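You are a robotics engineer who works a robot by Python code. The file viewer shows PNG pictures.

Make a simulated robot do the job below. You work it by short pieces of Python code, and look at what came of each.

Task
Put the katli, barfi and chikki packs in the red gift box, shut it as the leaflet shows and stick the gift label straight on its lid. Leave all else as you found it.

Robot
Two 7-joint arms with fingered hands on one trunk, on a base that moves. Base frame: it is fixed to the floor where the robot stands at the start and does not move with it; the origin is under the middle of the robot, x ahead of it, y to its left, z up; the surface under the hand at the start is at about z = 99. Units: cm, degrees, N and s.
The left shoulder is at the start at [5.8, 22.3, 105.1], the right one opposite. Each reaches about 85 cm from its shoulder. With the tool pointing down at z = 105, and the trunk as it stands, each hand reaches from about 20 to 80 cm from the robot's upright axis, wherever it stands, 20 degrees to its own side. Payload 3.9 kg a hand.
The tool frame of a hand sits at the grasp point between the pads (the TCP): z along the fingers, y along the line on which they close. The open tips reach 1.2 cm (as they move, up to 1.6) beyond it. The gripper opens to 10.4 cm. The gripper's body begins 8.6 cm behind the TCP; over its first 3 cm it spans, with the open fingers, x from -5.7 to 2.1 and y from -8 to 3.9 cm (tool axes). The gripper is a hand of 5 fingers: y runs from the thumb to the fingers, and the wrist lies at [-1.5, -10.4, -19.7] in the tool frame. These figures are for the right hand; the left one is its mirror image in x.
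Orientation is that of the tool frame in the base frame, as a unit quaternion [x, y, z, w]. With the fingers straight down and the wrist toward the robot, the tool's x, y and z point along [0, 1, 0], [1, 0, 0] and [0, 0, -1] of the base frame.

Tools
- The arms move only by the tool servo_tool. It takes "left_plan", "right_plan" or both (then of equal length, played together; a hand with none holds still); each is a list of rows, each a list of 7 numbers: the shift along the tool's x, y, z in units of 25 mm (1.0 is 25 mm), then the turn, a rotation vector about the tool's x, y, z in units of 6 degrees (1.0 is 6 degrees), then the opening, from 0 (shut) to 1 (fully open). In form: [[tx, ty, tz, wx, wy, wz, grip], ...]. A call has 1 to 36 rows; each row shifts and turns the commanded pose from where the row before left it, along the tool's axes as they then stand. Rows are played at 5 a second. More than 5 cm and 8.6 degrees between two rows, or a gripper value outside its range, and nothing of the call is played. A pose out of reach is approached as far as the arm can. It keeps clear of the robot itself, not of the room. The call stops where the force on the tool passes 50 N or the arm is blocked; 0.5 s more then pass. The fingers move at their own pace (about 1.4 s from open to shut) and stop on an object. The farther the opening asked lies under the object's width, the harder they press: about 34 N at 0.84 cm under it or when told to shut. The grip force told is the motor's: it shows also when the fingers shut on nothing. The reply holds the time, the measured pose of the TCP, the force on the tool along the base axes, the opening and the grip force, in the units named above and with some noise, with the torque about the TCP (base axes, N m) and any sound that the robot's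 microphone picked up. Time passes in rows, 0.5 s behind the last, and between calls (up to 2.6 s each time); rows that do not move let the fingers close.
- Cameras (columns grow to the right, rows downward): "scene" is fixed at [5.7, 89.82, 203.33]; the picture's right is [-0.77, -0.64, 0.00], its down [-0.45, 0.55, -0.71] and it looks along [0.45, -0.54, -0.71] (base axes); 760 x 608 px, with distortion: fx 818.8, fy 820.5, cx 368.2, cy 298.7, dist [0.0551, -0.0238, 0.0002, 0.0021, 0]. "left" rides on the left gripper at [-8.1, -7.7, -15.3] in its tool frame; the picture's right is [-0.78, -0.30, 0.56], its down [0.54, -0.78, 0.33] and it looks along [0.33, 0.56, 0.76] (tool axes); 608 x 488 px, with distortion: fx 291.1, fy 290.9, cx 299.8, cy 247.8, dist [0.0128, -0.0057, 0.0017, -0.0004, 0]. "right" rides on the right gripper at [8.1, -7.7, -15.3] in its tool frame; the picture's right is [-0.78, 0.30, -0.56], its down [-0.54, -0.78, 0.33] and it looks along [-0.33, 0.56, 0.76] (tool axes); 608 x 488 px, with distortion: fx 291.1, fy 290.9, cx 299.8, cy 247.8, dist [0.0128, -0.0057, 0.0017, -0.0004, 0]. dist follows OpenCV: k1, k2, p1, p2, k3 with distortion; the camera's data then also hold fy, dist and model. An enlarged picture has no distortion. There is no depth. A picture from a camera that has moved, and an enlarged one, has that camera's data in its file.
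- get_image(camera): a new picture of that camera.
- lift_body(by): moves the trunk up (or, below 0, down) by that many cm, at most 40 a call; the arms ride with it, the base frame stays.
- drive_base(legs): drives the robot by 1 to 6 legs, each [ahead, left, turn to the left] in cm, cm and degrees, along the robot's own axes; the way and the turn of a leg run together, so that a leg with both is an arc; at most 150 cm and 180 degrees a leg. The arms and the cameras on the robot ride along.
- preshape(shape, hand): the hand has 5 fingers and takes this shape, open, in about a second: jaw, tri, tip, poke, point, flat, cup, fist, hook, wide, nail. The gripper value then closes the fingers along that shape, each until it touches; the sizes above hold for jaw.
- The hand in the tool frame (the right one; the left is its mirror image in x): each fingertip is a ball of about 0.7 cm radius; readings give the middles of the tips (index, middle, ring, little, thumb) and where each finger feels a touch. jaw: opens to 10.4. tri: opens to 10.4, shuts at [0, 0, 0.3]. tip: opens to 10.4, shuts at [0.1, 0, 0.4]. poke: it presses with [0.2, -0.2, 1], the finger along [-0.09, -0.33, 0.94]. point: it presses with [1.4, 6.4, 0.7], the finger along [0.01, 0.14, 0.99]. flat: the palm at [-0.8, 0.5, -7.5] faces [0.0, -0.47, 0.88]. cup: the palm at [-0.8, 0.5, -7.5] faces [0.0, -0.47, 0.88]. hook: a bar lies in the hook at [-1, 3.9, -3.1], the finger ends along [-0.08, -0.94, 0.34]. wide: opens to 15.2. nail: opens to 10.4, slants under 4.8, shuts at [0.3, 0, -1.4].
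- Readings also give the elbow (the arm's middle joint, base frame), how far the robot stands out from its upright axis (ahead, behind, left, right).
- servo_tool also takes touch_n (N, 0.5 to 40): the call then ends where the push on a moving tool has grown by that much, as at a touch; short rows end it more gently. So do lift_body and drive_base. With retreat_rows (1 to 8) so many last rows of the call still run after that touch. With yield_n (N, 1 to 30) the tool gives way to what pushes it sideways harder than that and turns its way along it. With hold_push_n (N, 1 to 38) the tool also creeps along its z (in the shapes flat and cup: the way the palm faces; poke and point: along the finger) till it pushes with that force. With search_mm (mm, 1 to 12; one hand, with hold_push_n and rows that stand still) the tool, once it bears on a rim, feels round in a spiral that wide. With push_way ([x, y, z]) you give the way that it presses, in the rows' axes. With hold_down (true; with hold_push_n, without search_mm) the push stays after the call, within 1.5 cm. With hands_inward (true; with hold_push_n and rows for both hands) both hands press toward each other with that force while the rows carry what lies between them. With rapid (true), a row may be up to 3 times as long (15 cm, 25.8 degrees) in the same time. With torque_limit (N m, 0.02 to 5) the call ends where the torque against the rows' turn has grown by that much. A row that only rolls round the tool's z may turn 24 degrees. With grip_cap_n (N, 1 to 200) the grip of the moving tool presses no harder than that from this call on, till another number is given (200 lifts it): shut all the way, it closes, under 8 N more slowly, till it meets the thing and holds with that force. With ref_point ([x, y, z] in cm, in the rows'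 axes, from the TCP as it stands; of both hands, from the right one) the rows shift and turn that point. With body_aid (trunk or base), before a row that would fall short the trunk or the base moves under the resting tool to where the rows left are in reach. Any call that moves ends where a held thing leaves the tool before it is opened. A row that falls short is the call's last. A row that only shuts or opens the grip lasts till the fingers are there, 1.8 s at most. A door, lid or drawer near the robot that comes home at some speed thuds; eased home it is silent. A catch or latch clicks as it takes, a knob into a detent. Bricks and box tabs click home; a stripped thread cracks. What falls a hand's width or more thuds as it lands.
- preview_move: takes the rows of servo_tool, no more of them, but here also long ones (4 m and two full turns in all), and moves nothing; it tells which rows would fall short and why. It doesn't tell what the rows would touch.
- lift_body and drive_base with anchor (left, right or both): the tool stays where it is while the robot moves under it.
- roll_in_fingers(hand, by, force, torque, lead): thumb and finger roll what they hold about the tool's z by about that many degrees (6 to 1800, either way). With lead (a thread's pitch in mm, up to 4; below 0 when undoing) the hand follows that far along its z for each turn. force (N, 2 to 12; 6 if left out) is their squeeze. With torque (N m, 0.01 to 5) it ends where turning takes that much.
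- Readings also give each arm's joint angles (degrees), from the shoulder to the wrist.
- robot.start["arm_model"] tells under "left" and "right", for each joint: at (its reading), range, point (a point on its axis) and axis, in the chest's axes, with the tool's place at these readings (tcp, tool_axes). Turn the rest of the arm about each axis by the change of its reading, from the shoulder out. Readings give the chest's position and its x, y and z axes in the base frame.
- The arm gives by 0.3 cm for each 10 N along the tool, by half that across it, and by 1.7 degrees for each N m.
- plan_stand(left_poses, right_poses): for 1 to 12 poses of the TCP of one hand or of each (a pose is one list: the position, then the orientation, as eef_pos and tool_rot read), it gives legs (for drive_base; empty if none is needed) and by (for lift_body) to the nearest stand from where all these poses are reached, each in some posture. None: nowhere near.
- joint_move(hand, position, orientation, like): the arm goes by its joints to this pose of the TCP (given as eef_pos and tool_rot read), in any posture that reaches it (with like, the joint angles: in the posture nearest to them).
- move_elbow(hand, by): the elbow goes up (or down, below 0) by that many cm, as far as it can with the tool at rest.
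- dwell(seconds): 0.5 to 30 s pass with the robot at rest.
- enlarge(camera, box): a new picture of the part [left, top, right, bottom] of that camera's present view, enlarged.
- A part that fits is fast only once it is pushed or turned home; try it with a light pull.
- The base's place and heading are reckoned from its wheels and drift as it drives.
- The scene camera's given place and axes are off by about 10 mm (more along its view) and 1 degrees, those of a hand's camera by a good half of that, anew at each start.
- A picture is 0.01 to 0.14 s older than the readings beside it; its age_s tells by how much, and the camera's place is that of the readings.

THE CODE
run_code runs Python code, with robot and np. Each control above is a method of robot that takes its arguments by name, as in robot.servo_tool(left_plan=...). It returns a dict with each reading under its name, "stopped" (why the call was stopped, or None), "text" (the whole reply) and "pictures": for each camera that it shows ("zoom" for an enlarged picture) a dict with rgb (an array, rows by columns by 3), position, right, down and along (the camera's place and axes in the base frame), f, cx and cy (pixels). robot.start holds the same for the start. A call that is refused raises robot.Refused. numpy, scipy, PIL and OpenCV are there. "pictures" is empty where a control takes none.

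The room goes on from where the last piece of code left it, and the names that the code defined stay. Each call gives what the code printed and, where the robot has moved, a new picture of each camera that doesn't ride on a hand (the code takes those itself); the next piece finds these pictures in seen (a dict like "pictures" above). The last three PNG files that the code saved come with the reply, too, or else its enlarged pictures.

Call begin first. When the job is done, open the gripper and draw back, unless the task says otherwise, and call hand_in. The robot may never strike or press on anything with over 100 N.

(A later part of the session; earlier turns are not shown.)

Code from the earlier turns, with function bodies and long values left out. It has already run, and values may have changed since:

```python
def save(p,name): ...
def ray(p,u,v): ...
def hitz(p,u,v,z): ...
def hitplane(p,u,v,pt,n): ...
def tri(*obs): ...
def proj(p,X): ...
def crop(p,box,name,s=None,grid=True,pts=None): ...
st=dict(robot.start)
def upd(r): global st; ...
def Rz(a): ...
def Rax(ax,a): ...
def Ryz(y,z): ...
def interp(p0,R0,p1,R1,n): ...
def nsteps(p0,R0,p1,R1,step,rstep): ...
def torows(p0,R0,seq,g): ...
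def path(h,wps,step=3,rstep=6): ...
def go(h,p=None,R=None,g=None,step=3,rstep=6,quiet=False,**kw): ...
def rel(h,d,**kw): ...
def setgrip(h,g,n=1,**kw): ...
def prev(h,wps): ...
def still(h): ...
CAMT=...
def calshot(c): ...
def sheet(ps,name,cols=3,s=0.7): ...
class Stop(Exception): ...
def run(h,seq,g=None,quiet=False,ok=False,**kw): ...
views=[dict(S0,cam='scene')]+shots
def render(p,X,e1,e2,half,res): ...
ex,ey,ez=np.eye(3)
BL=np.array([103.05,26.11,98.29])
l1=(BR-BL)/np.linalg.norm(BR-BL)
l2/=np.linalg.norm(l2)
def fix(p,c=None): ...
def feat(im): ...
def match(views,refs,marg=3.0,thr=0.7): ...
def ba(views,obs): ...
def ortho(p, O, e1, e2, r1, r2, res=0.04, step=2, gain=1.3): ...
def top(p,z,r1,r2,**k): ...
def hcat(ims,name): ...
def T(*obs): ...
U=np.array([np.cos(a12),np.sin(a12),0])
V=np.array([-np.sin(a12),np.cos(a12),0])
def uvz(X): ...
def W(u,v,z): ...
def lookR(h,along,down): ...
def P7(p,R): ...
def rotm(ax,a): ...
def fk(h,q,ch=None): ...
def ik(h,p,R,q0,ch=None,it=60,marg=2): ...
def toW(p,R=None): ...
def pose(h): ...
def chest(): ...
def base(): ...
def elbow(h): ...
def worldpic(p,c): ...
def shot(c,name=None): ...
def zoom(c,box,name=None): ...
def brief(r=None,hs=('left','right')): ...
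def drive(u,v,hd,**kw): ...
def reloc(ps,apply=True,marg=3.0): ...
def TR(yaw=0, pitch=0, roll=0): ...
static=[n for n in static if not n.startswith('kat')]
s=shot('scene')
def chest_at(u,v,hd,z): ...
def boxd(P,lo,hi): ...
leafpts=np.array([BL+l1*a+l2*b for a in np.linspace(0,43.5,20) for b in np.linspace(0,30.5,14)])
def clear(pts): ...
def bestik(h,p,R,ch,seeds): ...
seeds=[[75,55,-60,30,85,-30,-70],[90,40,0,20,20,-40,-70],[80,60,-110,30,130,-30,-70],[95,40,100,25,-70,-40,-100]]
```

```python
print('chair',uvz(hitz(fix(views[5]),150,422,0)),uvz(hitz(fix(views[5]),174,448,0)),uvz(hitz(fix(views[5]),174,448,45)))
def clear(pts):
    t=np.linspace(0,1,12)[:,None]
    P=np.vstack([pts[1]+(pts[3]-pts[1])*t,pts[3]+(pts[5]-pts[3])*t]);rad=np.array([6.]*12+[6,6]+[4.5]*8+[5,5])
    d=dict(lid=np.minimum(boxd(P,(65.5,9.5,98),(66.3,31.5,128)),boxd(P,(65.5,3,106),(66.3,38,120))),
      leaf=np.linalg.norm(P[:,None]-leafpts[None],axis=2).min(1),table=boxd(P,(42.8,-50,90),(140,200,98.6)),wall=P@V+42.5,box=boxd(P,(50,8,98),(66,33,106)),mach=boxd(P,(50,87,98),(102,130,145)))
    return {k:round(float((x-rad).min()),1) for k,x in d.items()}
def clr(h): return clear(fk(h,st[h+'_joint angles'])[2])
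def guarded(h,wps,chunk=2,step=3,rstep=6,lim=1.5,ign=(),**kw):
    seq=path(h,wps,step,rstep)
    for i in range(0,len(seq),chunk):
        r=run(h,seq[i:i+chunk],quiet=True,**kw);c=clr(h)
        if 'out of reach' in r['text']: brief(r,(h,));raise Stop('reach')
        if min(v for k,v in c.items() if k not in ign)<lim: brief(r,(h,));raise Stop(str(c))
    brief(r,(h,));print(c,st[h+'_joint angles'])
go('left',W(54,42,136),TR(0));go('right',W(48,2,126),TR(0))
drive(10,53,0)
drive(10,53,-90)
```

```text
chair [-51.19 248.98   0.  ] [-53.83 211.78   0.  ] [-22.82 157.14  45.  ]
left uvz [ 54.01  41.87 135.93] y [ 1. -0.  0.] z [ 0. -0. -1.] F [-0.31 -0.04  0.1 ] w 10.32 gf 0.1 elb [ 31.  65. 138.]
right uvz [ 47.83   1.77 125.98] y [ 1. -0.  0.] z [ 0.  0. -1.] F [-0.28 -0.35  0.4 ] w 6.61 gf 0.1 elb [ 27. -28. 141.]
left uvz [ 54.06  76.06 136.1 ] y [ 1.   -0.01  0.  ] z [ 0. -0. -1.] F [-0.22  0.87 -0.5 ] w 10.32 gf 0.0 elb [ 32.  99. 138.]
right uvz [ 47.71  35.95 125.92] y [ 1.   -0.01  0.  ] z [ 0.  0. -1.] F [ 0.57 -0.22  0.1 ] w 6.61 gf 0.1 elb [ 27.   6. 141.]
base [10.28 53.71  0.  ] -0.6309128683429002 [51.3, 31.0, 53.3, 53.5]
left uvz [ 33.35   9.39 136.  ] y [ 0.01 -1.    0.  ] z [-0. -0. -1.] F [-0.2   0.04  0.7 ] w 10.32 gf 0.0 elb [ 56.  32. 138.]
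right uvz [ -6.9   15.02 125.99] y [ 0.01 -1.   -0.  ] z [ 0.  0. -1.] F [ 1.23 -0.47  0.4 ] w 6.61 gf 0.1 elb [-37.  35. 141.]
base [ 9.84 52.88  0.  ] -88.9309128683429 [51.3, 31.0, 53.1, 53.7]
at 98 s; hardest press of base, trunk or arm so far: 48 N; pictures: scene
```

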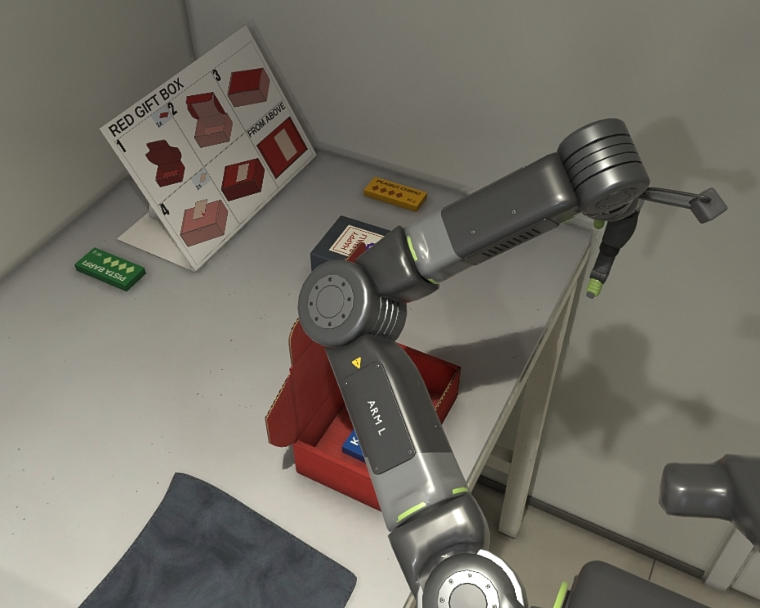

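```python
rel('left',[0,0,4])
drive(21,53,-90);print(clr('left'))
a=shot('left','a.png');b=shot('right','b.png')
```

```text
left uvz [ 33.35   9.3  139.83] y [ 0.01 -1.    0.  ] z [-0. -0. -1.] F [ 0.15 -0.24 -0.2 ] w 10.32 gf 0.1 elb [ 55.  32. 140.]
left uvz [ 43.95   8.83 139.9 ] y [-0.01 -1.    0.  ] z [-0. -0. -1.] F [-0.19  0.55  0.1 ] w 10.32 gf 0.2 elb [ 65.  31. 140.]
right uvz [  3.84  15.45 126.05] y [-0.01 -1.    0.  ] z [ 0. -0. -1.] F [-0.13  0.34 -0.7 ] w 6.61 gf 0.1 elb [-25.  36. 141.]
base [21.37 52.64  0.  ] -90.7309128683429 [51.4, 31.0, 51.8, 53.8]
{'lid': 5.4, 'leaf': 56.2, 'table': 22.0, 'wall': 57.1, 'box': 21.7, 'mach': 29.8}
at 102 s; hardest press of base, trunk or arm so far: 48 N; pictures: scene, a.png, b.png
```

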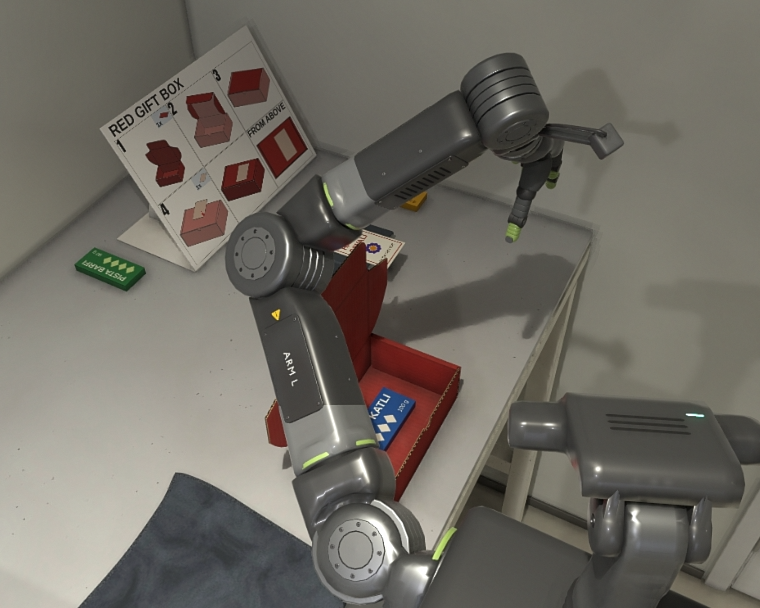

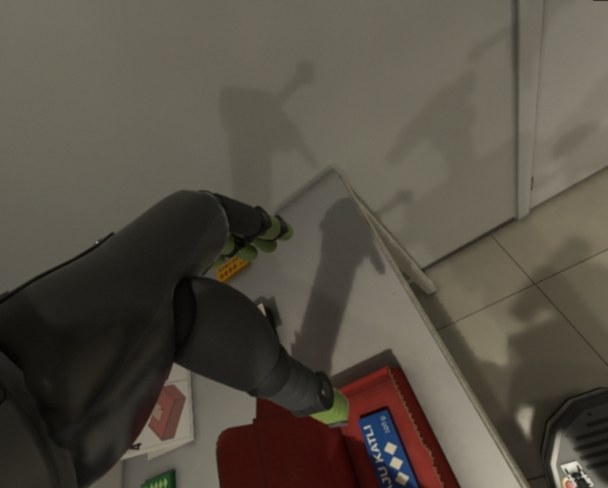

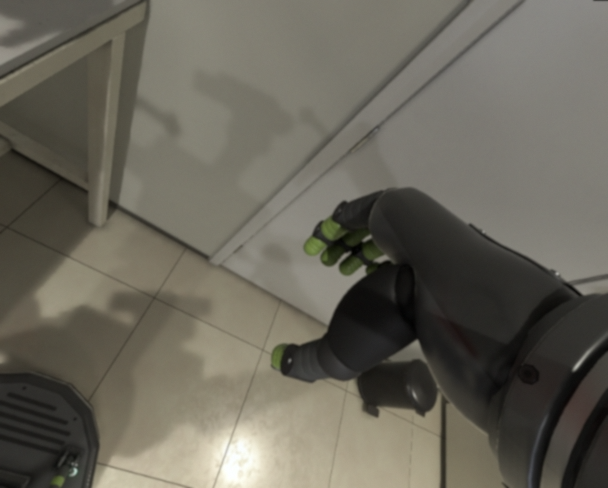

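```python
def aim(h,p,R,target,px=None):
    px=px or ((190,230) if h=='right' else (420,230))
    c,M=CAMT[h];d=M[0]*(px[0]-300)/291+M[1]*(px[1]-248)/291+M[2];d/=np.linalg.norm(d)
    for _ in range(5):
        w=np.array(target)-(p+R.apply(c));w/=np.linalg.norm(w);a=R.apply(d);ax=np.cross(a,w)
        if np.linalg.norm(ax)>1e-6: R=Rax(ax,np.degrees(np.arccos(np.clip(a@w,-1,1))))*R
    return R
p=W(14,10,118);R=aim('right',p,TR(-20),W(36,53,95));print(uvz(R.apply(ey)),uvz(R.apply(ez)))
prev('right',[(p,R)])
```

```text
[0.99 0.1  0.06] [-0.03  0.76 -0.65]
every row is in reach
right fingertips at the last pose, as now bent (base frame): [[15.1, 14.5, 118.3], [15.6, 13.5, 117.0], [16.0, 12.2, 116.0], [16.9, 10.5, 115.7], [7.5, 11.5, 117.4]]
at 102 s; hardest press of base, trunk or arm so far: 48 N; pictures: scene
```

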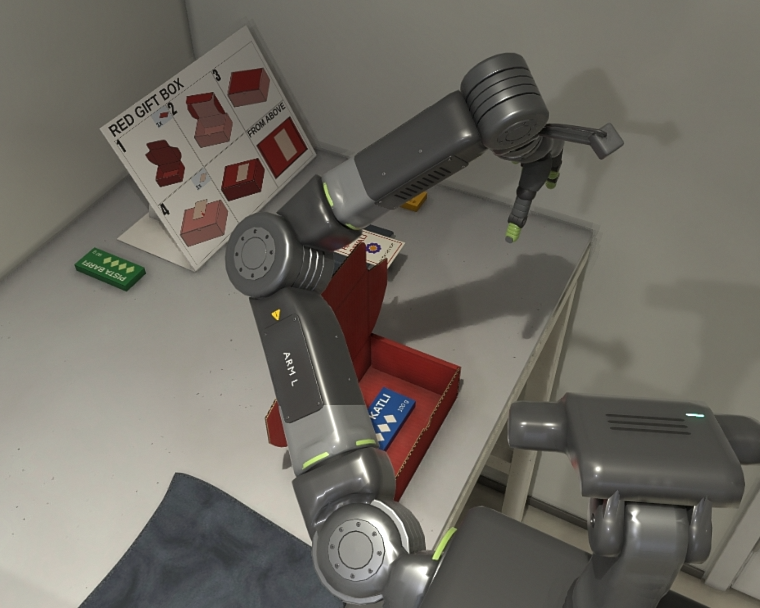

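```python
go('right',p,R);b=shot('right','b.png');z=zoom('right',[40,80,340,380],'c.png')
```

```text
right uvz [ 14.14   9.9  117.84] y [0.99 0.1  0.06] z [-0.04  0.75 -0.66] F [-0.68  0.15 -0.6 ] w 6.61 gf 0.0 elb [ -9.  20. 126.]
at 106 s; hardest press of base, trunk or arm so far: 48 N; pictures: scene, b.png, c.png
```

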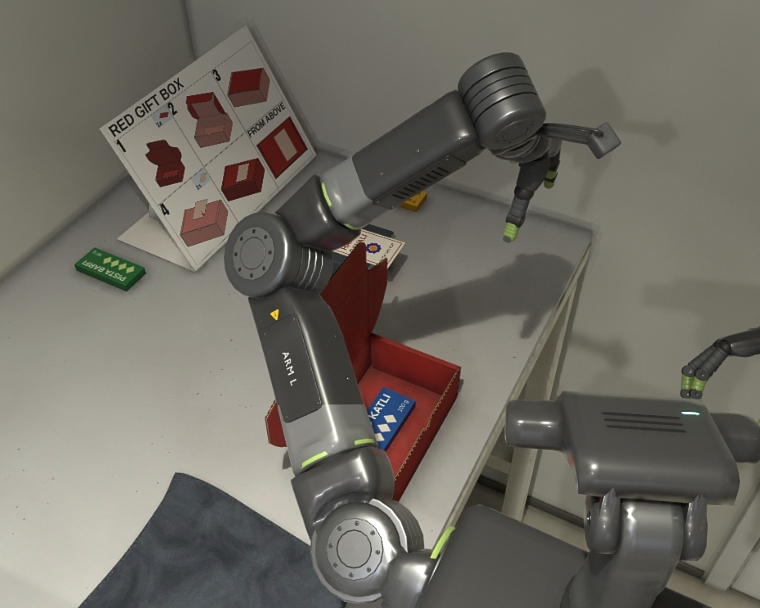

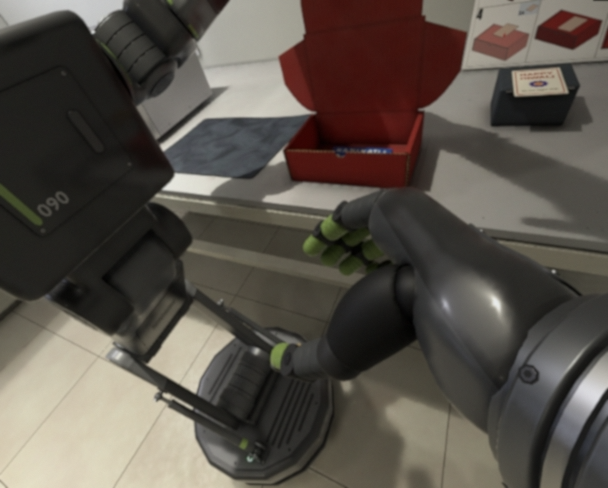

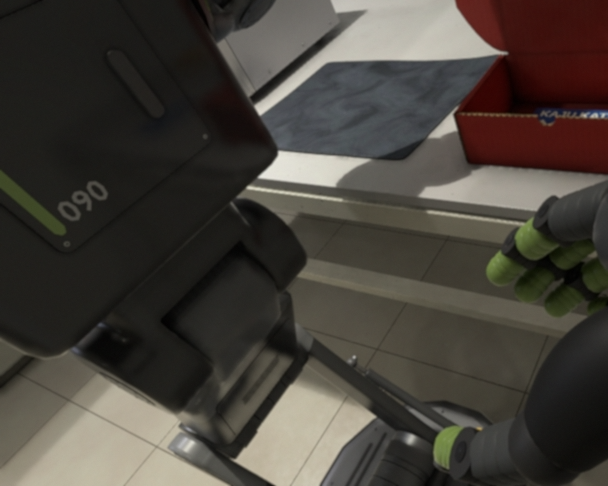

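```python
fb=fix(b)
for nm,uv,vs in[('chestL',(174,172),(45,47)),('chestR',(25,298),(45,47)),('waistL',(192,238),(50,53,56)),('waistR',(52,292),(50,53,56)),('strutL',(192,290),(50,55,60)),('strutR',(110,355),(50,55,60))]:
    print(nm,[uvz(hitplane(fb,*uv,W(0,v,0),V)) for v in vs])
print('bar',[uvz(hitz(fb,240,255,z)) for z in(10,20,30,40)],'edge',uvz(hitz(fb,230,202,98.6)),uvz(hitz(fb,550,243,98.6)))
print('base',[uvz(hitz(fb,285,330,z)) for z in(10,20)])
```

```text
chestL [array([ 34.31,  45.  , 111.2 ]), array([ 35.67,  47.  , 110.12])]
chestR [array([  7.51,  45.  , 112.09]), array([  7.61,  47.  , 111.05])]
waistL [array([32.83, 50.  , 95.03]), array([34.56, 53.  , 92.55]), array([36.3 , 56.  , 90.08])]
waistR [array([ 10.03,  50.  , 107.56]), array([ 10.33,  53.  , 105.88]), array([ 10.62,  56.  , 104.2 ])]
strutL [array([25.43, 50.  , 85.6 ]), array([27.54, 55.  , 80.48]), array([29.66, 60.  , 75.37])]
strutR [array([ 7.08, 50.  , 92.13]), array([ 7.26, 55.  , 87.7 ]), array([ 7.44, 60.  , 83.27])]
bar [array([ 87.31, 109.09,  10.  ]), array([ 80.71, 100.51,  20.  ]), array([74.11, 91.93, 30.  ]), array([67.51, 83.35, 40.  ])] edge [41.65 43.84 98.6 ] [ 41.81 -11.32  98.6 ]
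base [array([51.23, 59.81, 10.  ]), array([47.54, 55.2 , 20.  ])]
at 106 s; hardest press of base, trunk or arm so far: 48 N; pictures: none, as the robot has not moved
```

```python
reloc([b],False)
go('right',W(4,15,126),TR(-80))
guarded('left',[(W(65,8,141),TR(-90,5)),(W(85,20,138),TR(-75,15)),(W(90,32,128),TR(-65,20))],chunk=3)
still('left');a=shot('left','a.png');reloc([a],False)
```

```text
reloc 4 ['lab1', 'lab2', 'leaf00', 'leaf10'] dx,dy,dyaw,dz [ 0.08 -0.11  0.07  0.12] rms 0.11299183201378224
right uvz [  3.73  15.01 126.  ] y [ 0.18 -0.98 -0.  ] z [ 0.  0. -1.] F [0.01 0.51 0.2 ] w 6.61 gf 0.0 elb [-27.  37. 139.]
left uvz [ 90.01  31.93 127.71] y [ 0.39 -0.91  0.14] z [ 0.34 -0.   -0.94] F [ 0.76 -0.26  0.1 ] w 10.32 gf 0.0 elb [ 75.  59. 121.]
{'lid': 13.2, 'leaf': 54.1, 'table': 16.5, 'wall': 79.9, 'box': 22.3, 'mach': 21.2} [128.1, 110.7, -73.8, 103.7, 63.2, -99.3, -5.2]
reloc 7 ['barfi', 'leaf00', 'leaf01', 'leaf10', 'leaf11', 'leaf20', 'leaf21'] dx,dy,dyaw,dz [-0.21 -0.41  0.35  0.01] rms 0.0852393259845094
at 120 s; hardest press of base, trunk or arm so far: 48 N; pictures: scene, a.png
```

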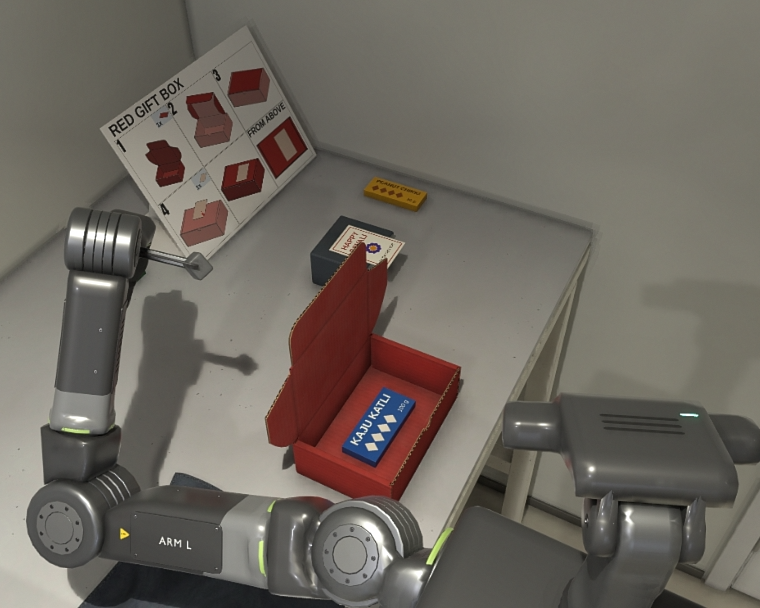

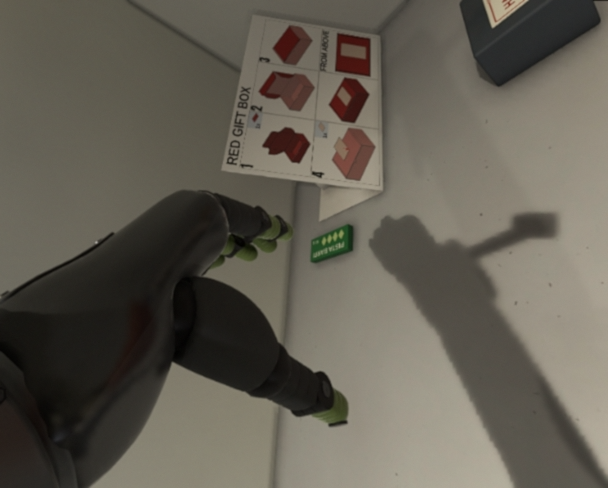

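```python
drive(28,53,-90,touch_n=10)
guarded('left',[(W(102,24,118),TR(-80,35))],chunk=3,g=0.72)
still('left');a=shot('left','a.png');reloc([a]);print(uvz(base()[0]))
Rb=TR(-91,45)
prev('left',[(W(112,14.5,106),Rb),(W(115.5,11.5,102.5),Rb),(W(115.5,11.5,99.8),Rb)])
```

```text
left uvz [ 97.01  33.27 127.73] y [ 0.41 -0.9   0.14] z [ 0.34  0.   -0.94] F [ 0.4   0.43 -0.3 ] w 10.32 gf 0.1 elb [ 82.  61. 121.]
right uvz [ 11.38  15.26 126.14] y [ 0.19 -0.98  0.  ] z [-0. -0. -1.] F [-0.21 -0.98 -0.3 ] w 6.61 gf 0.1 elb [-20.  36. 139.]
base [27.98 52.97  0.  ] -89.5309128683429 [45.0, 31.0, 75.0, 54.4]
left uvz [101.79  23.81 117.82] y [ 0.13 -0.99  0.11] z [ 0.58 -0.01 -0.82] F [ 0.7  -0.56 -0.4 ] w 7.4 gf 0.2 elb [ 82.  61. 121.]
{'lid': 12.8, 'leaf': 38.7, 'table': 16.6, 'wall': 72.5, 'box': 22.6, 'mach': 19.7} [121.8, 111.1, -96.2, 99.0, 57.2, -66.6, -16.5]
reloc 7 ['barfi', 'leaf00', 'leaf01', 'leaf10', 'leaf11', 'leaf20', 'leaf21'] dx,dy,dyaw,dz [-0.35 -0.34  0.31 -0.06] rms 0.17122191633672124
[27.58 52.71  0.  ]
every row is in reach
left fingertips at the last pose, as now bent (base frame): [[111.5, 31.1, 99.0], [112.6, 31.3, 100.2], [113.5, 31.3, 101.6], [113.6, 31.3, 103.6], [110.1, 39.8, 99.7]]
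at 126 s; hardest press of base, trunk or arm so far: 48 N; pictures: scene, a.png
```

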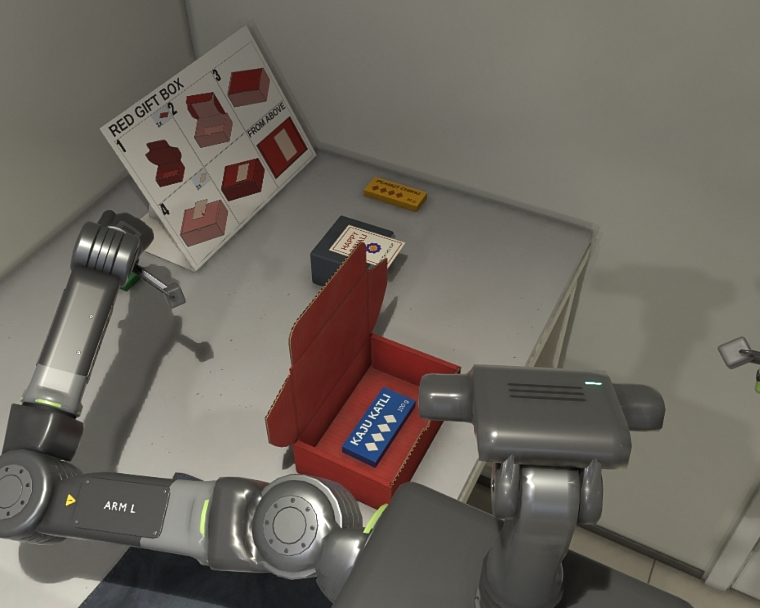

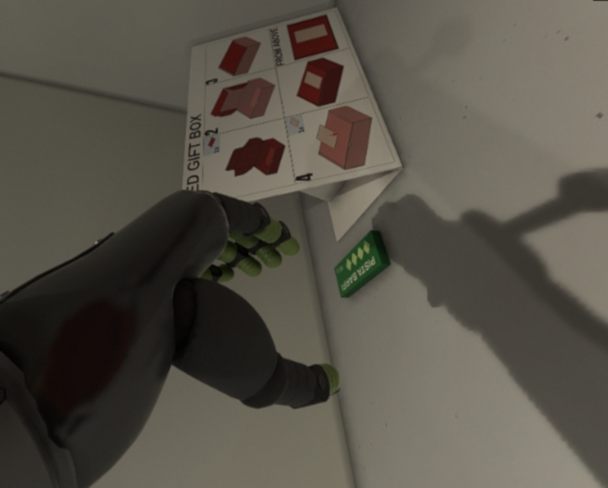

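```python
guarded('left',[(W(111,15.5,107),Rb),(W(115.3,12.5,103),Rb)],chunk=2,step=2)
still('left');a=shot('left','a.png')
def tips(h):
    p,R=pose(h);return np.array([uvz(p+R.apply(t)) for t in st[h+'_fingertips']])
print(tips('left'))
hcat([ortho(a,W(0,0,100.4),U,V,(108,128),(0,20))],'b.png')
```

```text
left uvz [115.3   12.26 103.08] y [-0.01 -1.   -0.01] z [ 0.71 -0.   -0.7 ] F [ 0.45 -0.3   0.6 ] w 7.4 gf 0.0 elb [ 82.  44. 126.]
{'lid': 5.9, 'leaf': 18.1, 'table': 14.8, 'wall': 60.7, 'box': 19.2, 'mach': 28.6} [93.2, 77.7, -119.3, 41.0, 104.6, -18.2, -52.5]
[[114.97   7.82 102.32]
 [116.16   7.92 103.53]
 [117.09   7.67 104.96]
 [117.1    7.7  107.01]
 [115.45  16.73 102.84]]
at 133 s; hardest press of base, trunk or arm so far: 48 N; pictures: scene, a.png, b.png
```

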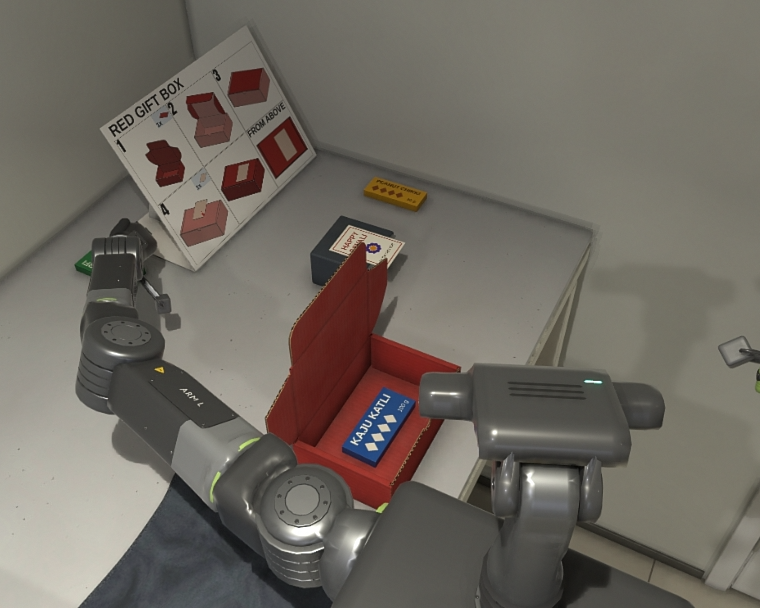

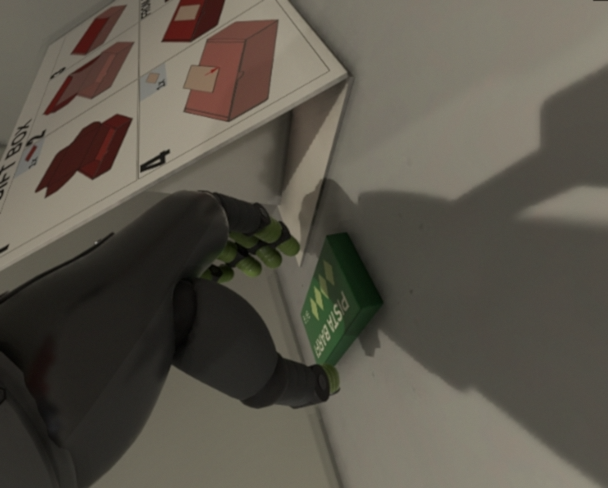

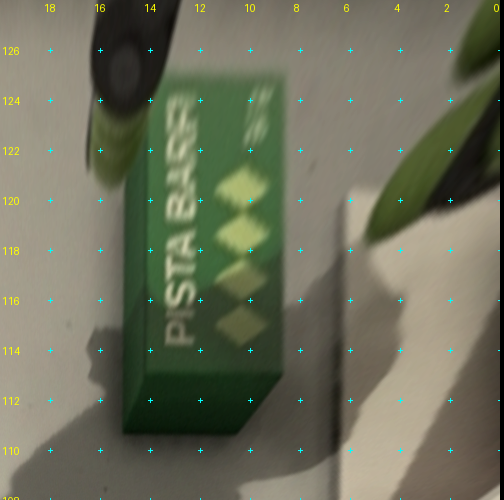

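```python
Rb=TR(-90,41)
guarded('left',[(W(116.2,11.5,102.3),Rb)],step=1)
r=go('left',W(116.2,11.45,99.3),Rb,step=0.3,touch_n=3);print(tips('left'),clr('left'))
```

```text
left uvz [116.33  11.56 102.35] y [ 0. -1. -0.] z [ 0.65  0.   -0.76] F [ 0.17 -0.65 -0.6 ] w 7.4 gf 0.1 elb [ 80.  39. 124.]
{'lid': 2.5, 'leaf': 16.3, 'table': 14.9, 'wall': 59.7, 'box': 16.1, 'mach': 28.6} [80.2, 69.1, -105.2, 20.8, 129.2, -26.9, -76.8]
STOPPED: stopped in row 9 (left hand): the force on the tool changed by as much as was asked; the commanded pose now lies on the row's line, as far along as the tool got
left uvz [116.42  11.45 100.51] y [-0. -1. -0.] z [ 0.66  0.   -0.76] F [-0.02 -0.61  0.5 ] w 7.4 gf 0.0 elb [ 79.  38. 122.]
  > left_touch: [[-1.05, 4.83, 1.05], -, -, -, -]
  > stopped in row 9 (left hand): the force on the tool changed by as much as was asked; the commanded pose now lies on the row's line, as far along as the tool got
[[116.18   6.99  99.84]
 [117.46   7.13 100.93]
 [118.5    6.9  102.28]
 [118.67   6.94 104.32]
 [116.59  15.92 100.25]] {'lid': 1.2, 'leaf': 15.9, 'table': 13.0, 'wall': 59.7, 'box': 14.5, 'mach': 28.6}
at 136 s; hardest press of base, trunk or arm so far: 48 N; pictures: scene
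```

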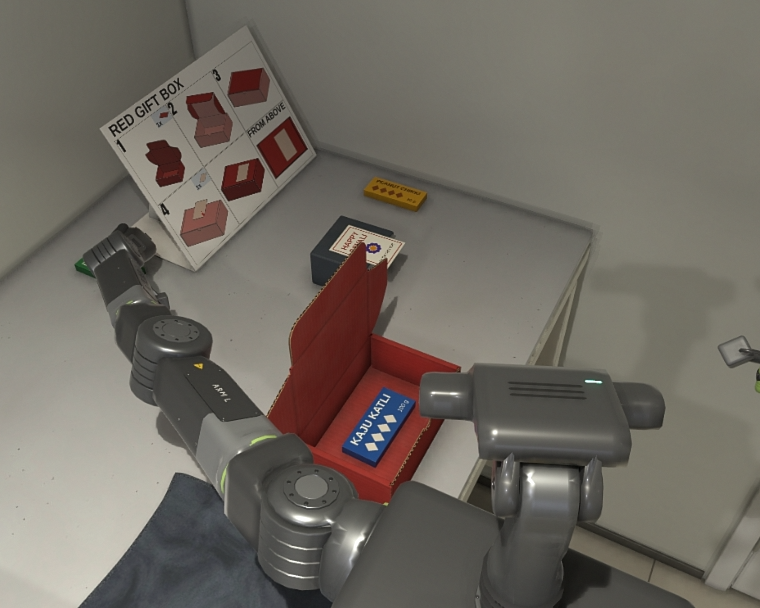

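```python
Rb2=Rax(U,-3.5)*TR(-90,43)
go('left',W(116.2,11.45,100.2),Rb2,step=0.3,rstep=1);print(tips('left'),clr('left'))
setgrip('left',0.35,grip_cap_n=12);print(tips('left'))
a=shot('left','a.png')
```

```text
left uvz [116.12  11.39 100.41] y [ 0.   -1.    0.06] z [ 0.68 -0.04 -0.73] F [-1.63 -0.48  1.5 ] w 7.33 gf 0.1 elb [ 81.  41. 123.]
  > left_touch: [-, -, -, -, [-0.22, -5.1, 1.12]]
[[115.96   6.94 100.08]
 [117.17   7.11 101.13]
 [118.16   6.97 102.53]
 [118.26   7.14 104.57]
 [116.38  15.93  99.96]] {'lid': 3.2, 'leaf': 16.6, 'table': 11.7, 'wall': 60.5, 'box': 16.3, 'mach': 28.7}
left uvz [116.09  11.4  100.39] y [ 0.   -1.    0.06] z [ 0.68 -0.05 -0.73] F [0.96 0.21 2.1 ] w 4.89 gf 12.5 elb [ 81.  41. 123.]
  > left_touch: [[-0.62, 2.86, 0.48], [0.92, 2.83, 0.52], -, -, [0.14, -2.66, 0.24]]
[[116.02   8.12  99.93]
 [117.18   8.2  101.1 ]
 [118.07   8.78 102.43]
 [118.35   8.77 104.21]
 [116.37  14.61 100.  ]]
at 139 s; hardest press of base, trunk or arm so far: 48 N; pictures: scene, a.png
```

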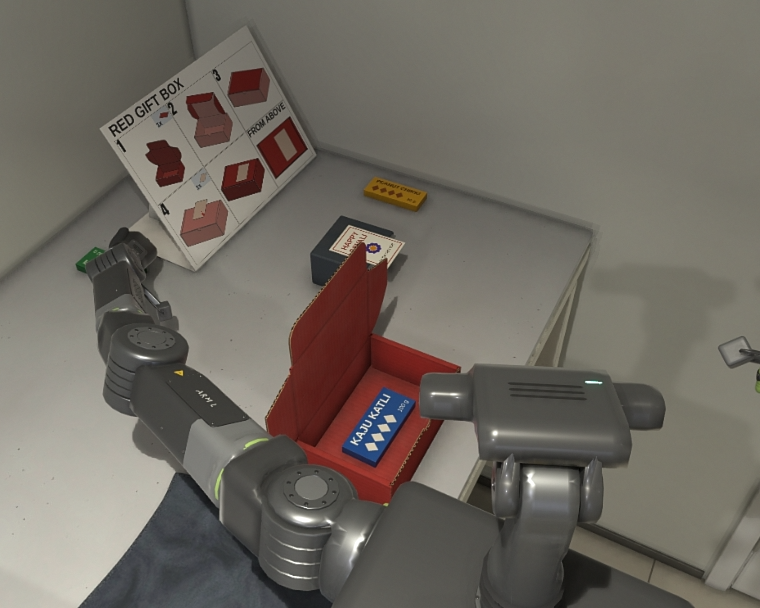

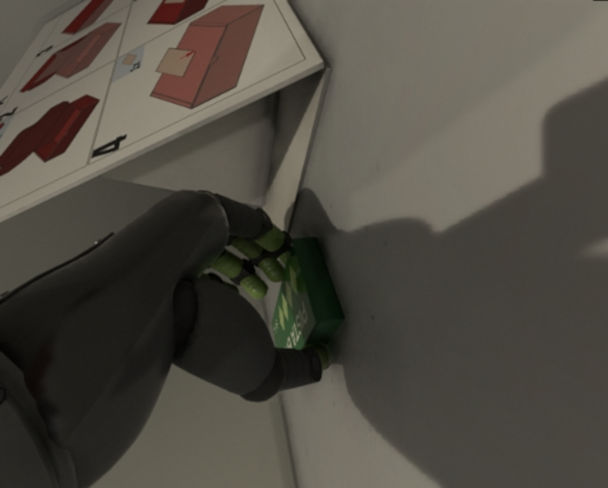

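```python
guarded('left',[(W(115,12.5,101.1),Rb2),(W(108,19,101.2),Rb2),(W(92,28,101.2),Rb2)],chunk=5,step=1.2)
r=go('left',W(92,28,99.8),Rb2,step=0.25,touch_n=2.5)
a=shot('left','a.png')
```

```text
left uvz [ 91.91  27.99 101.2 ] y [ 0.   -1.    0.06] z [ 0.69 -0.04 -0.73] F [-0.66  0.75 -0.2 ] w 4.74 gf 12.1 elb [ 78.  69. 122.]
  > left_touch: [[-0.54, 2.91, 0.41], [0.69, 2.99, 0.88], -, -, [0.0, -2.59, 0.3]]
{'lid': 7.9, 'leaf': 42.8, 'table': 12.5, 'wall': 76.9, 'box': 12.8, 'mach': 11.8} [103.5, 124.4, -117.7, 123.2, 22.4, -45.4, 13.5]
STOPPED: stopped in row 5 (left hand): the force on the tool changed by as much as was asked; the commanded pose now lies on the row's line, as far along as the tool got
left uvz [ 91.83  27.8  100.61] y [-0.01 -1.    0.06] z [ 0.68 -0.05 -0.73] F [-1.59 -0.79  0.3 ] w 4.69 gf 11.9 elb [ 78.  69. 122.]
  > left_touch: [[-0.46, 2.92, 0.4], [0.67, 2.92, 0.87], -, -, [-0.01, -2.65, 0.26]]
  > stopped in row 5 (left hand): the force on the tool changed by as much as was asked; the commanded pose now lies on the row's line, as far along as the tool got
at 150 s; hardest press of base, trunk or arm so far: 48 N; pictures: scene, a.png
```

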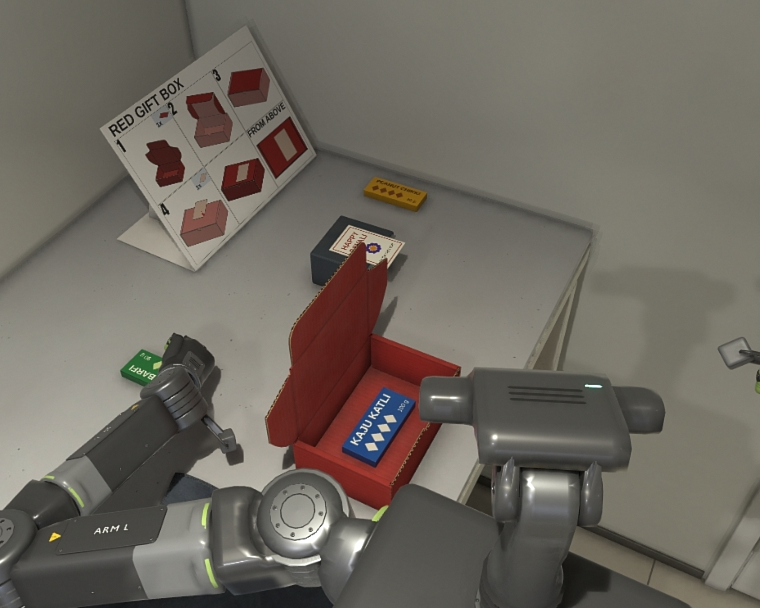

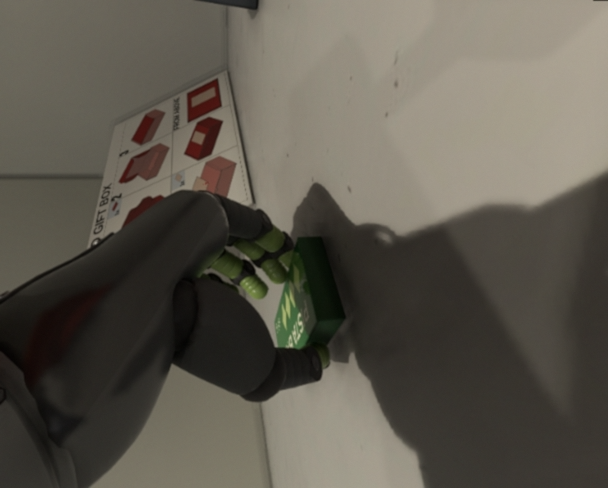

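```python
setgrip('left',0.76)
guarded('left',[(W(92,28,105),Rb2),(W(94.5,28,108),TR(-90))],chunk=4,step=2)
still('left');a=shot('left','a.png');s=shot('scene')
hcat([ortho(a,W(0,0,100.5),U,V,(85,105),(18,38)),ortho(s,W(0,0,100.5),U,V,(85,105),(18,38))],'b.png')
```

```text
left uvz [ 91.85  27.82 100.58] y [-0.01 -1.    0.06] z [ 0.68 -0.05 -0.73] F [-0.12 -0.08 -0.7 ] w 7.72 gf 0.1 elb [ 78.  69. 122.]
left uvz [ 94.57  27.96 107.92] y [ 0. -1. -0.] z [-0.01  0.   -1.  ] F [ 1.17 -0.24  0.8 ] w 7.76 gf 0.0 elb [ 80.  64. 126.]
{'lid': 14.3, 'leaf': 36.5, 'table': 21.6, 'wall': 76.1, 'box': 22.4, 'mach': 16.3} [92.7, 114.6, -89.3, 88.6, 106.9, -60.6, -30.8]
at 156 s; hardest press of base, trunk or arm so far: 48 N; pictures: scene, a.png, b.png
```

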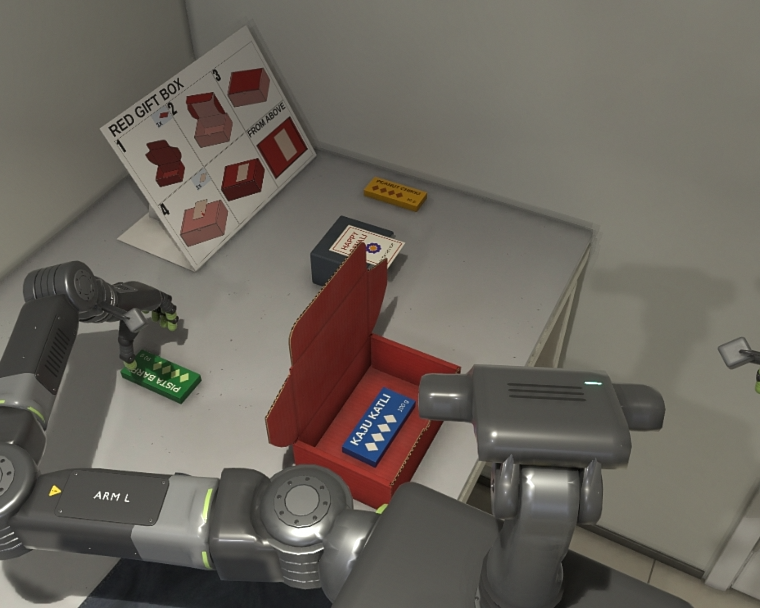

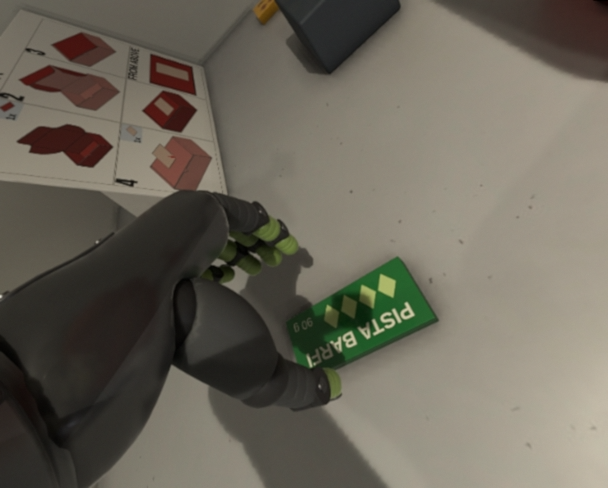

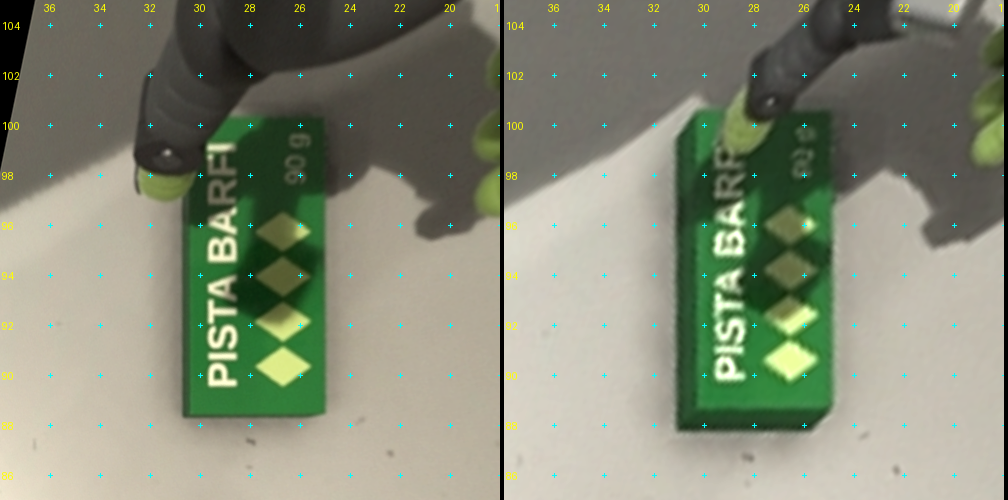

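```python
R=TR(-90)
go('left',W(94.2,27.7,101.3),R,step=2)
r=go('left',W(94.2,27.7,99.3),R,step=0.25,touch_n=3)
setgrip('left',0.35,grip_cap_n=14);zb=pose('left')[0][2]
rel('left',[0,0,4],step=1)
a=shot('left','a.png')
guarded('left',[(W(92,30,120),TR(-80)),(W(88,28,134),TR(-75,10))],chunk=4)
```

```text
left uvz [ 94.27  27.56 101.19] y [ 0. -1. -0.] z [-0.  0. -1.] F [ 0.1   0.49 -0.4 ] w 7.76 gf 0.0 elb [ 81.  64. 126.]
STOPPED: stopped in row 8 (left hand): the force on the tool changed by as much as was asked; the commanded pose now lies on the row's line, as far along as the tool got
left uvz [ 94.22  27.94 100.19] y [-0.   -1.    0.01] z [ 0.   -0.01 -1.  ] F [ 0.29 -0.57  0.7 ] w 7.77 gf 0.1 elb [ 81.  64. 126.]
  > left_touch: [-, [0.74, 4.74, 1.19], -, -, -]
  > stopped in row 8 (left hand): the force on the tool changed by as much as was asked; the commanded pose now lies on the row's line, as far along as the tool got
left uvz [ 94.3   27.75 100.24] y [-0.   -1.    0.01] z [-0.   -0.01 -1.  ] F [0.11 1.51 1.5 ] w 5.12 gf 14.1 elb [ 81.  64. 126.]
  > left_touch: [[-0.72, 2.65, 0.52], [1.17, 2.55, 0.5], [2.8, 2.6, 0.09], -, [-0.11, -3.07, 0.54]]
left uvz [ 94.29  27.95 104.1 ] y [-0.   -1.    0.01] z [-0.   -0.01 -1.  ] F [-0.8   0.57 -1.2 ] w 4.89 gf 14.3 elb [ 80.  65. 126.]
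  > left_touch: [[-0.63, 2.68, 0.38], [1.1, 2.46, 0.3], [2.83, 2.67, -0.03], -, [-0.08, -2.85, 0.32]]
left uvz [ 87.82  28.01 133.95] y [ 0.25 -0.97  0.05] z [ 0.18 -0.   -0.98] F [-0.08 -0.39 -2.1 ] w 4.69 gf 13.6 elb [ 82.  58. 130.]
  > left_touch: [[-0.61, 2.66, 0.44], [1.17, 2.58, 0.38], [2.69, 2.58, 0.11], -, [0.02, -2.78, 0.33]]
{'lid': 12.9, 'leaf': 53.4, 'table': 22.2, 'wall': 76.4, 'box': 22.6, 'mach': 22.6} [74.4, 102.3, -24.4, 97.8, 84.8, -101.5, 4.3]
at 166 s; hardest press of base, trunk or arm so far: 48 N; pictures: scene, a.png
```

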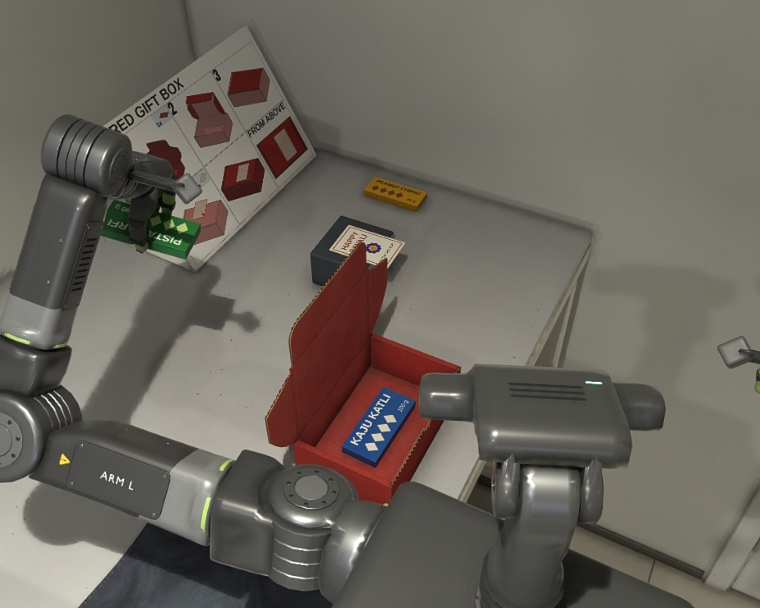

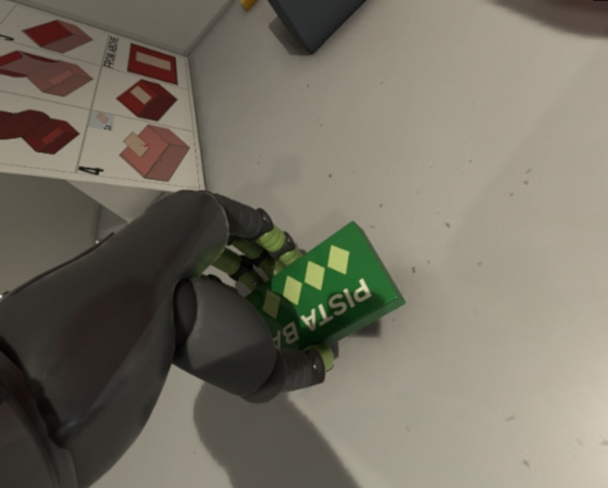

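```python
rel('left',[0,0,3],quiet=True)
drive(10,53,-90)
guarded('left',[(W(52,12,138),TR(-85,5)),(W(28,9,136),TR(-90))],chunk=4)
drive(10,53,-45)
drive(10,35,0)
drive(10,20,0)
print(clr('right'),clr('left'))
```

```text
left uvz [ 69.48  27.63 136.88] y [ 0.24 -0.97  0.04] z [ 0.17 -0.   -0.99] F [ 0.84 -0.38 -0.9 ] w 4.69 gf 14.2 elb [ 64.  56. 131.]
right uvz [ -7.4   15.52 126.19] y [ 0.18 -0.98  0.  ] z [ 0.  0. -1.] F [ 0.25 -0.26  0.5 ] w 6.61 gf 0.1 elb [-38.  36. 140.]
  > left_touch: [[-0.57, 2.69, 0.37], [1.2, 2.69, 0.39], [2.77, 2.63, 0.1], -, [-0.01, -2.98, 0.35]]
base [10.05 53.89  0.  ] -90.02567447833471 [45.1, 30.6, 65.6, 54.5]
left uvz [ 28.03   8.84 136.19] y [ 0. -1.  0.] z [-0. -0. -1.] F [ 0.45 -0.3  -1.  ] w 4.83 gf 14.4 elb [ 51.  40. 151.]
  > left_touch: [[-0.59, 2.63, 0.43], [1.09, 2.64, 0.27], [2.77, 2.63, -0.09], -, [0.07, -2.94, 0.32]]
{'lid': 22.4, 'leaf': 76.1, 'table': 24.7, 'wall': 57.1, 'box': 28.0, 'mach': 33.1} [-24.5, 141.6, 55.9, 99.7, 110.0, -72.0, 51.5]
left uvz [ 54.19  34.6  136.12] y [ 0.72 -0.7   0.  ] z [-0. -0. -1.] F [ 0.2  -0.04 -1.2 ] w 4.83 gf 13.8 elb [ 48.  73. 151.]
right uvz [ 24.67  13.57 125.98] y [ 0.83 -0.56  0.  ] z [ 0.  0. -1.] F [0.32 0.55 0.2 ] w 6.61 gf 0.1 elb [-12.   7. 140.]
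  > left_touch: [[-0.63, 2.72, 0.47], [1.11, 2.64, 0.34], [2.71, 2.56, -0.07], -, [-0.04, -3.04, 0.34]]
base [ 9.66 52.61  0.  ] -44.12567447833471 [51.1, 30.5, 49.3, 54.7]
left uvz [ 53.71  53.27 136.2 ] y [1.   0.01 0.  ] z [ 0. -0. -1.] F [-0.   -0.51 -1.6 ] w 4.82 gf 14.3 elb [ 22.  76. 151.]
right uvz [ 47.46  17.69 126.  ] y [0.98 0.19 0.  ] z [ 0.  0. -1.] F [-0.55 -0.19  0.  ] w 6.61 gf 0.2 elb [ 27. -14. 140.]
  > left_touch: [[-0.61, 2.69, 0.4], [1.05, 2.55, 0.35], [2.69, 2.62, 0.02], -, [0.05, -2.79, 0.36]]
base [ 9.49 34.36  0.  ] 0.4743255216652891 [51.1, 30.5, 49.2, 54.8]
left uvz [ 54.48  38.01 136.19] y [ 1. -0.  0.] z [ 0.  0. -1.] F [ 0.   0.  -1.1] w 4.82 gf 13.9 elb [ 23.  62. 151.]
right uvz [ 47.69   2.53 125.99] y [0.98 0.18 0.  ] z [ 0.  0. -1.] F [-0.42 -0.53  0.7 ] w 6.61 gf 0.1 elb [ 26. -28. 140.]
  > left_touch: [[-0.62, 2.68, 0.36], [1.08, 2.62, 0.32], [2.72, 2.65, -0.05], -, [0.01, -2.86, 0.3]]
base [ 9.81 19.97  0.  ] -0.32567447833470986 [51.1, 30.5, 49.0, 55.0]
{'lid': 29.9, 'leaf': 77.8, 'table': 36.4, 'wall': 8.0, 'box': 37.8, 'mach': 83.9} {'lid': 31.6, 'leaf': 84.6, 'table': 37.0, 'wall': 77.0, 'box': 39.5, 'mach': 32.0}
at 185 s; hardest press of base, trunk or arm so far: 48 N; pictures: scene
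```

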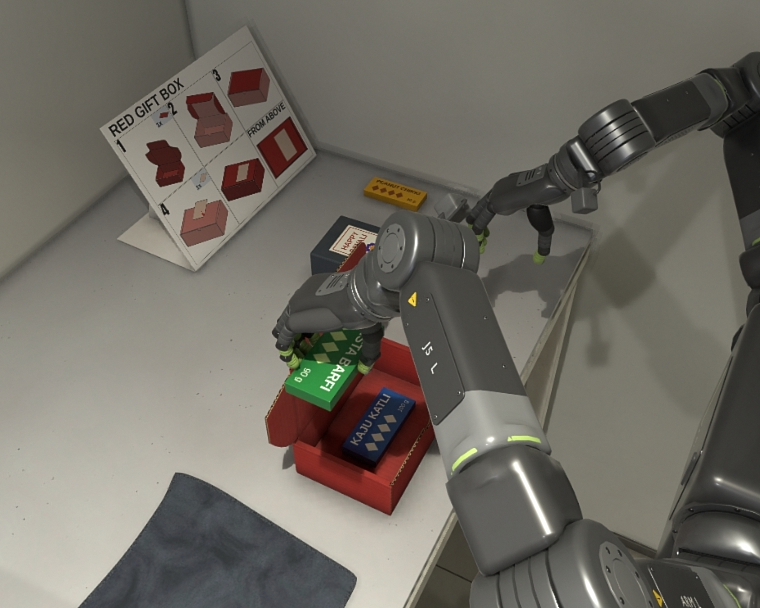

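```python
static=[n for n in static if n!='barfi']
guarded('right',[(W(57,-6,127),TR(-20))],chunk=6)
still('right');b=shot('right','b.png');reloc([b]);reloc([b],marg=1.5)
prev('left',[(W(52,30,124),TR(0)),(W(56,20.3,114),TR(0)),(W(58.7,20.3,102),TR(0))])
q,e,pts=ik('left',W(58.7,20.3,102),TR(0),st['left_joint angles']);print(q,e,uvz(pts[3]))
```

```text
right uvz [ 57.24  -5.62 127.24] y [ 0.94 -0.34 -0.  ] z [-0. -0. -1.] F [ 0.08 -0.12  0.5 ] w 6.61 gf 0.1 elb [ 28. -26. 140.]
  > left_touch: [[-0.62, 2.72, 0.34], [0.99, 2.6, 0.34], [2.69, 2.59, -0.03], -, [-0.01, -2.8, 0.3]]
{'lid': 24.9, 'leaf': 70.3, 'table': 36.2, 'wall': 9.7, 'box': 37.8, 'mach': 85.7} [127.7, 51.6, -101.5, 106.7, 81.9, -90.1, 71.3]
reloc 6 ['lab1', 'lab2', 'leaf00', 'leaf10', 'leaf20', 'leaf21'] dx,dy,dyaw,dz [-0.26  0.07 -0.96 -0.04] rms 0.22347055547934055
reloc 6 ['lab1', 'lab2', 'leaf00', 'leaf10', 'leaf20', 'leaf21'] dx,dy,dyaw,dz [ 0.02  0.1  -0.07 -0.04] rms 0.15446880311008315
left hand would fall short: row 2, 3 (row 2: joint 1, 2 at its end (1 is at the shoulder); short by 10.0 cm and 0.0 degrees; another posture of the arm reaches the last pose; with body_aid the robot looks for a place from which the rows are in reach)
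left fingertips at the last pose, as now bent (base frame): [[56.5, 33.0, 101.6], [56.1, 34.6, 101.6], [55.8, 36.2, 102.0], [55.0, 37.7, 103.2], [50.0, 32.1, 101.7]]
[-64.   145.    52.13 117.8   52.81 -43.29 102.03] 9.668024728980704 [ 36.96  59.48 138.52]
at 188 s; hardest press of base, trunk or arm so far: 48 N; pictures: scene, b.png
```

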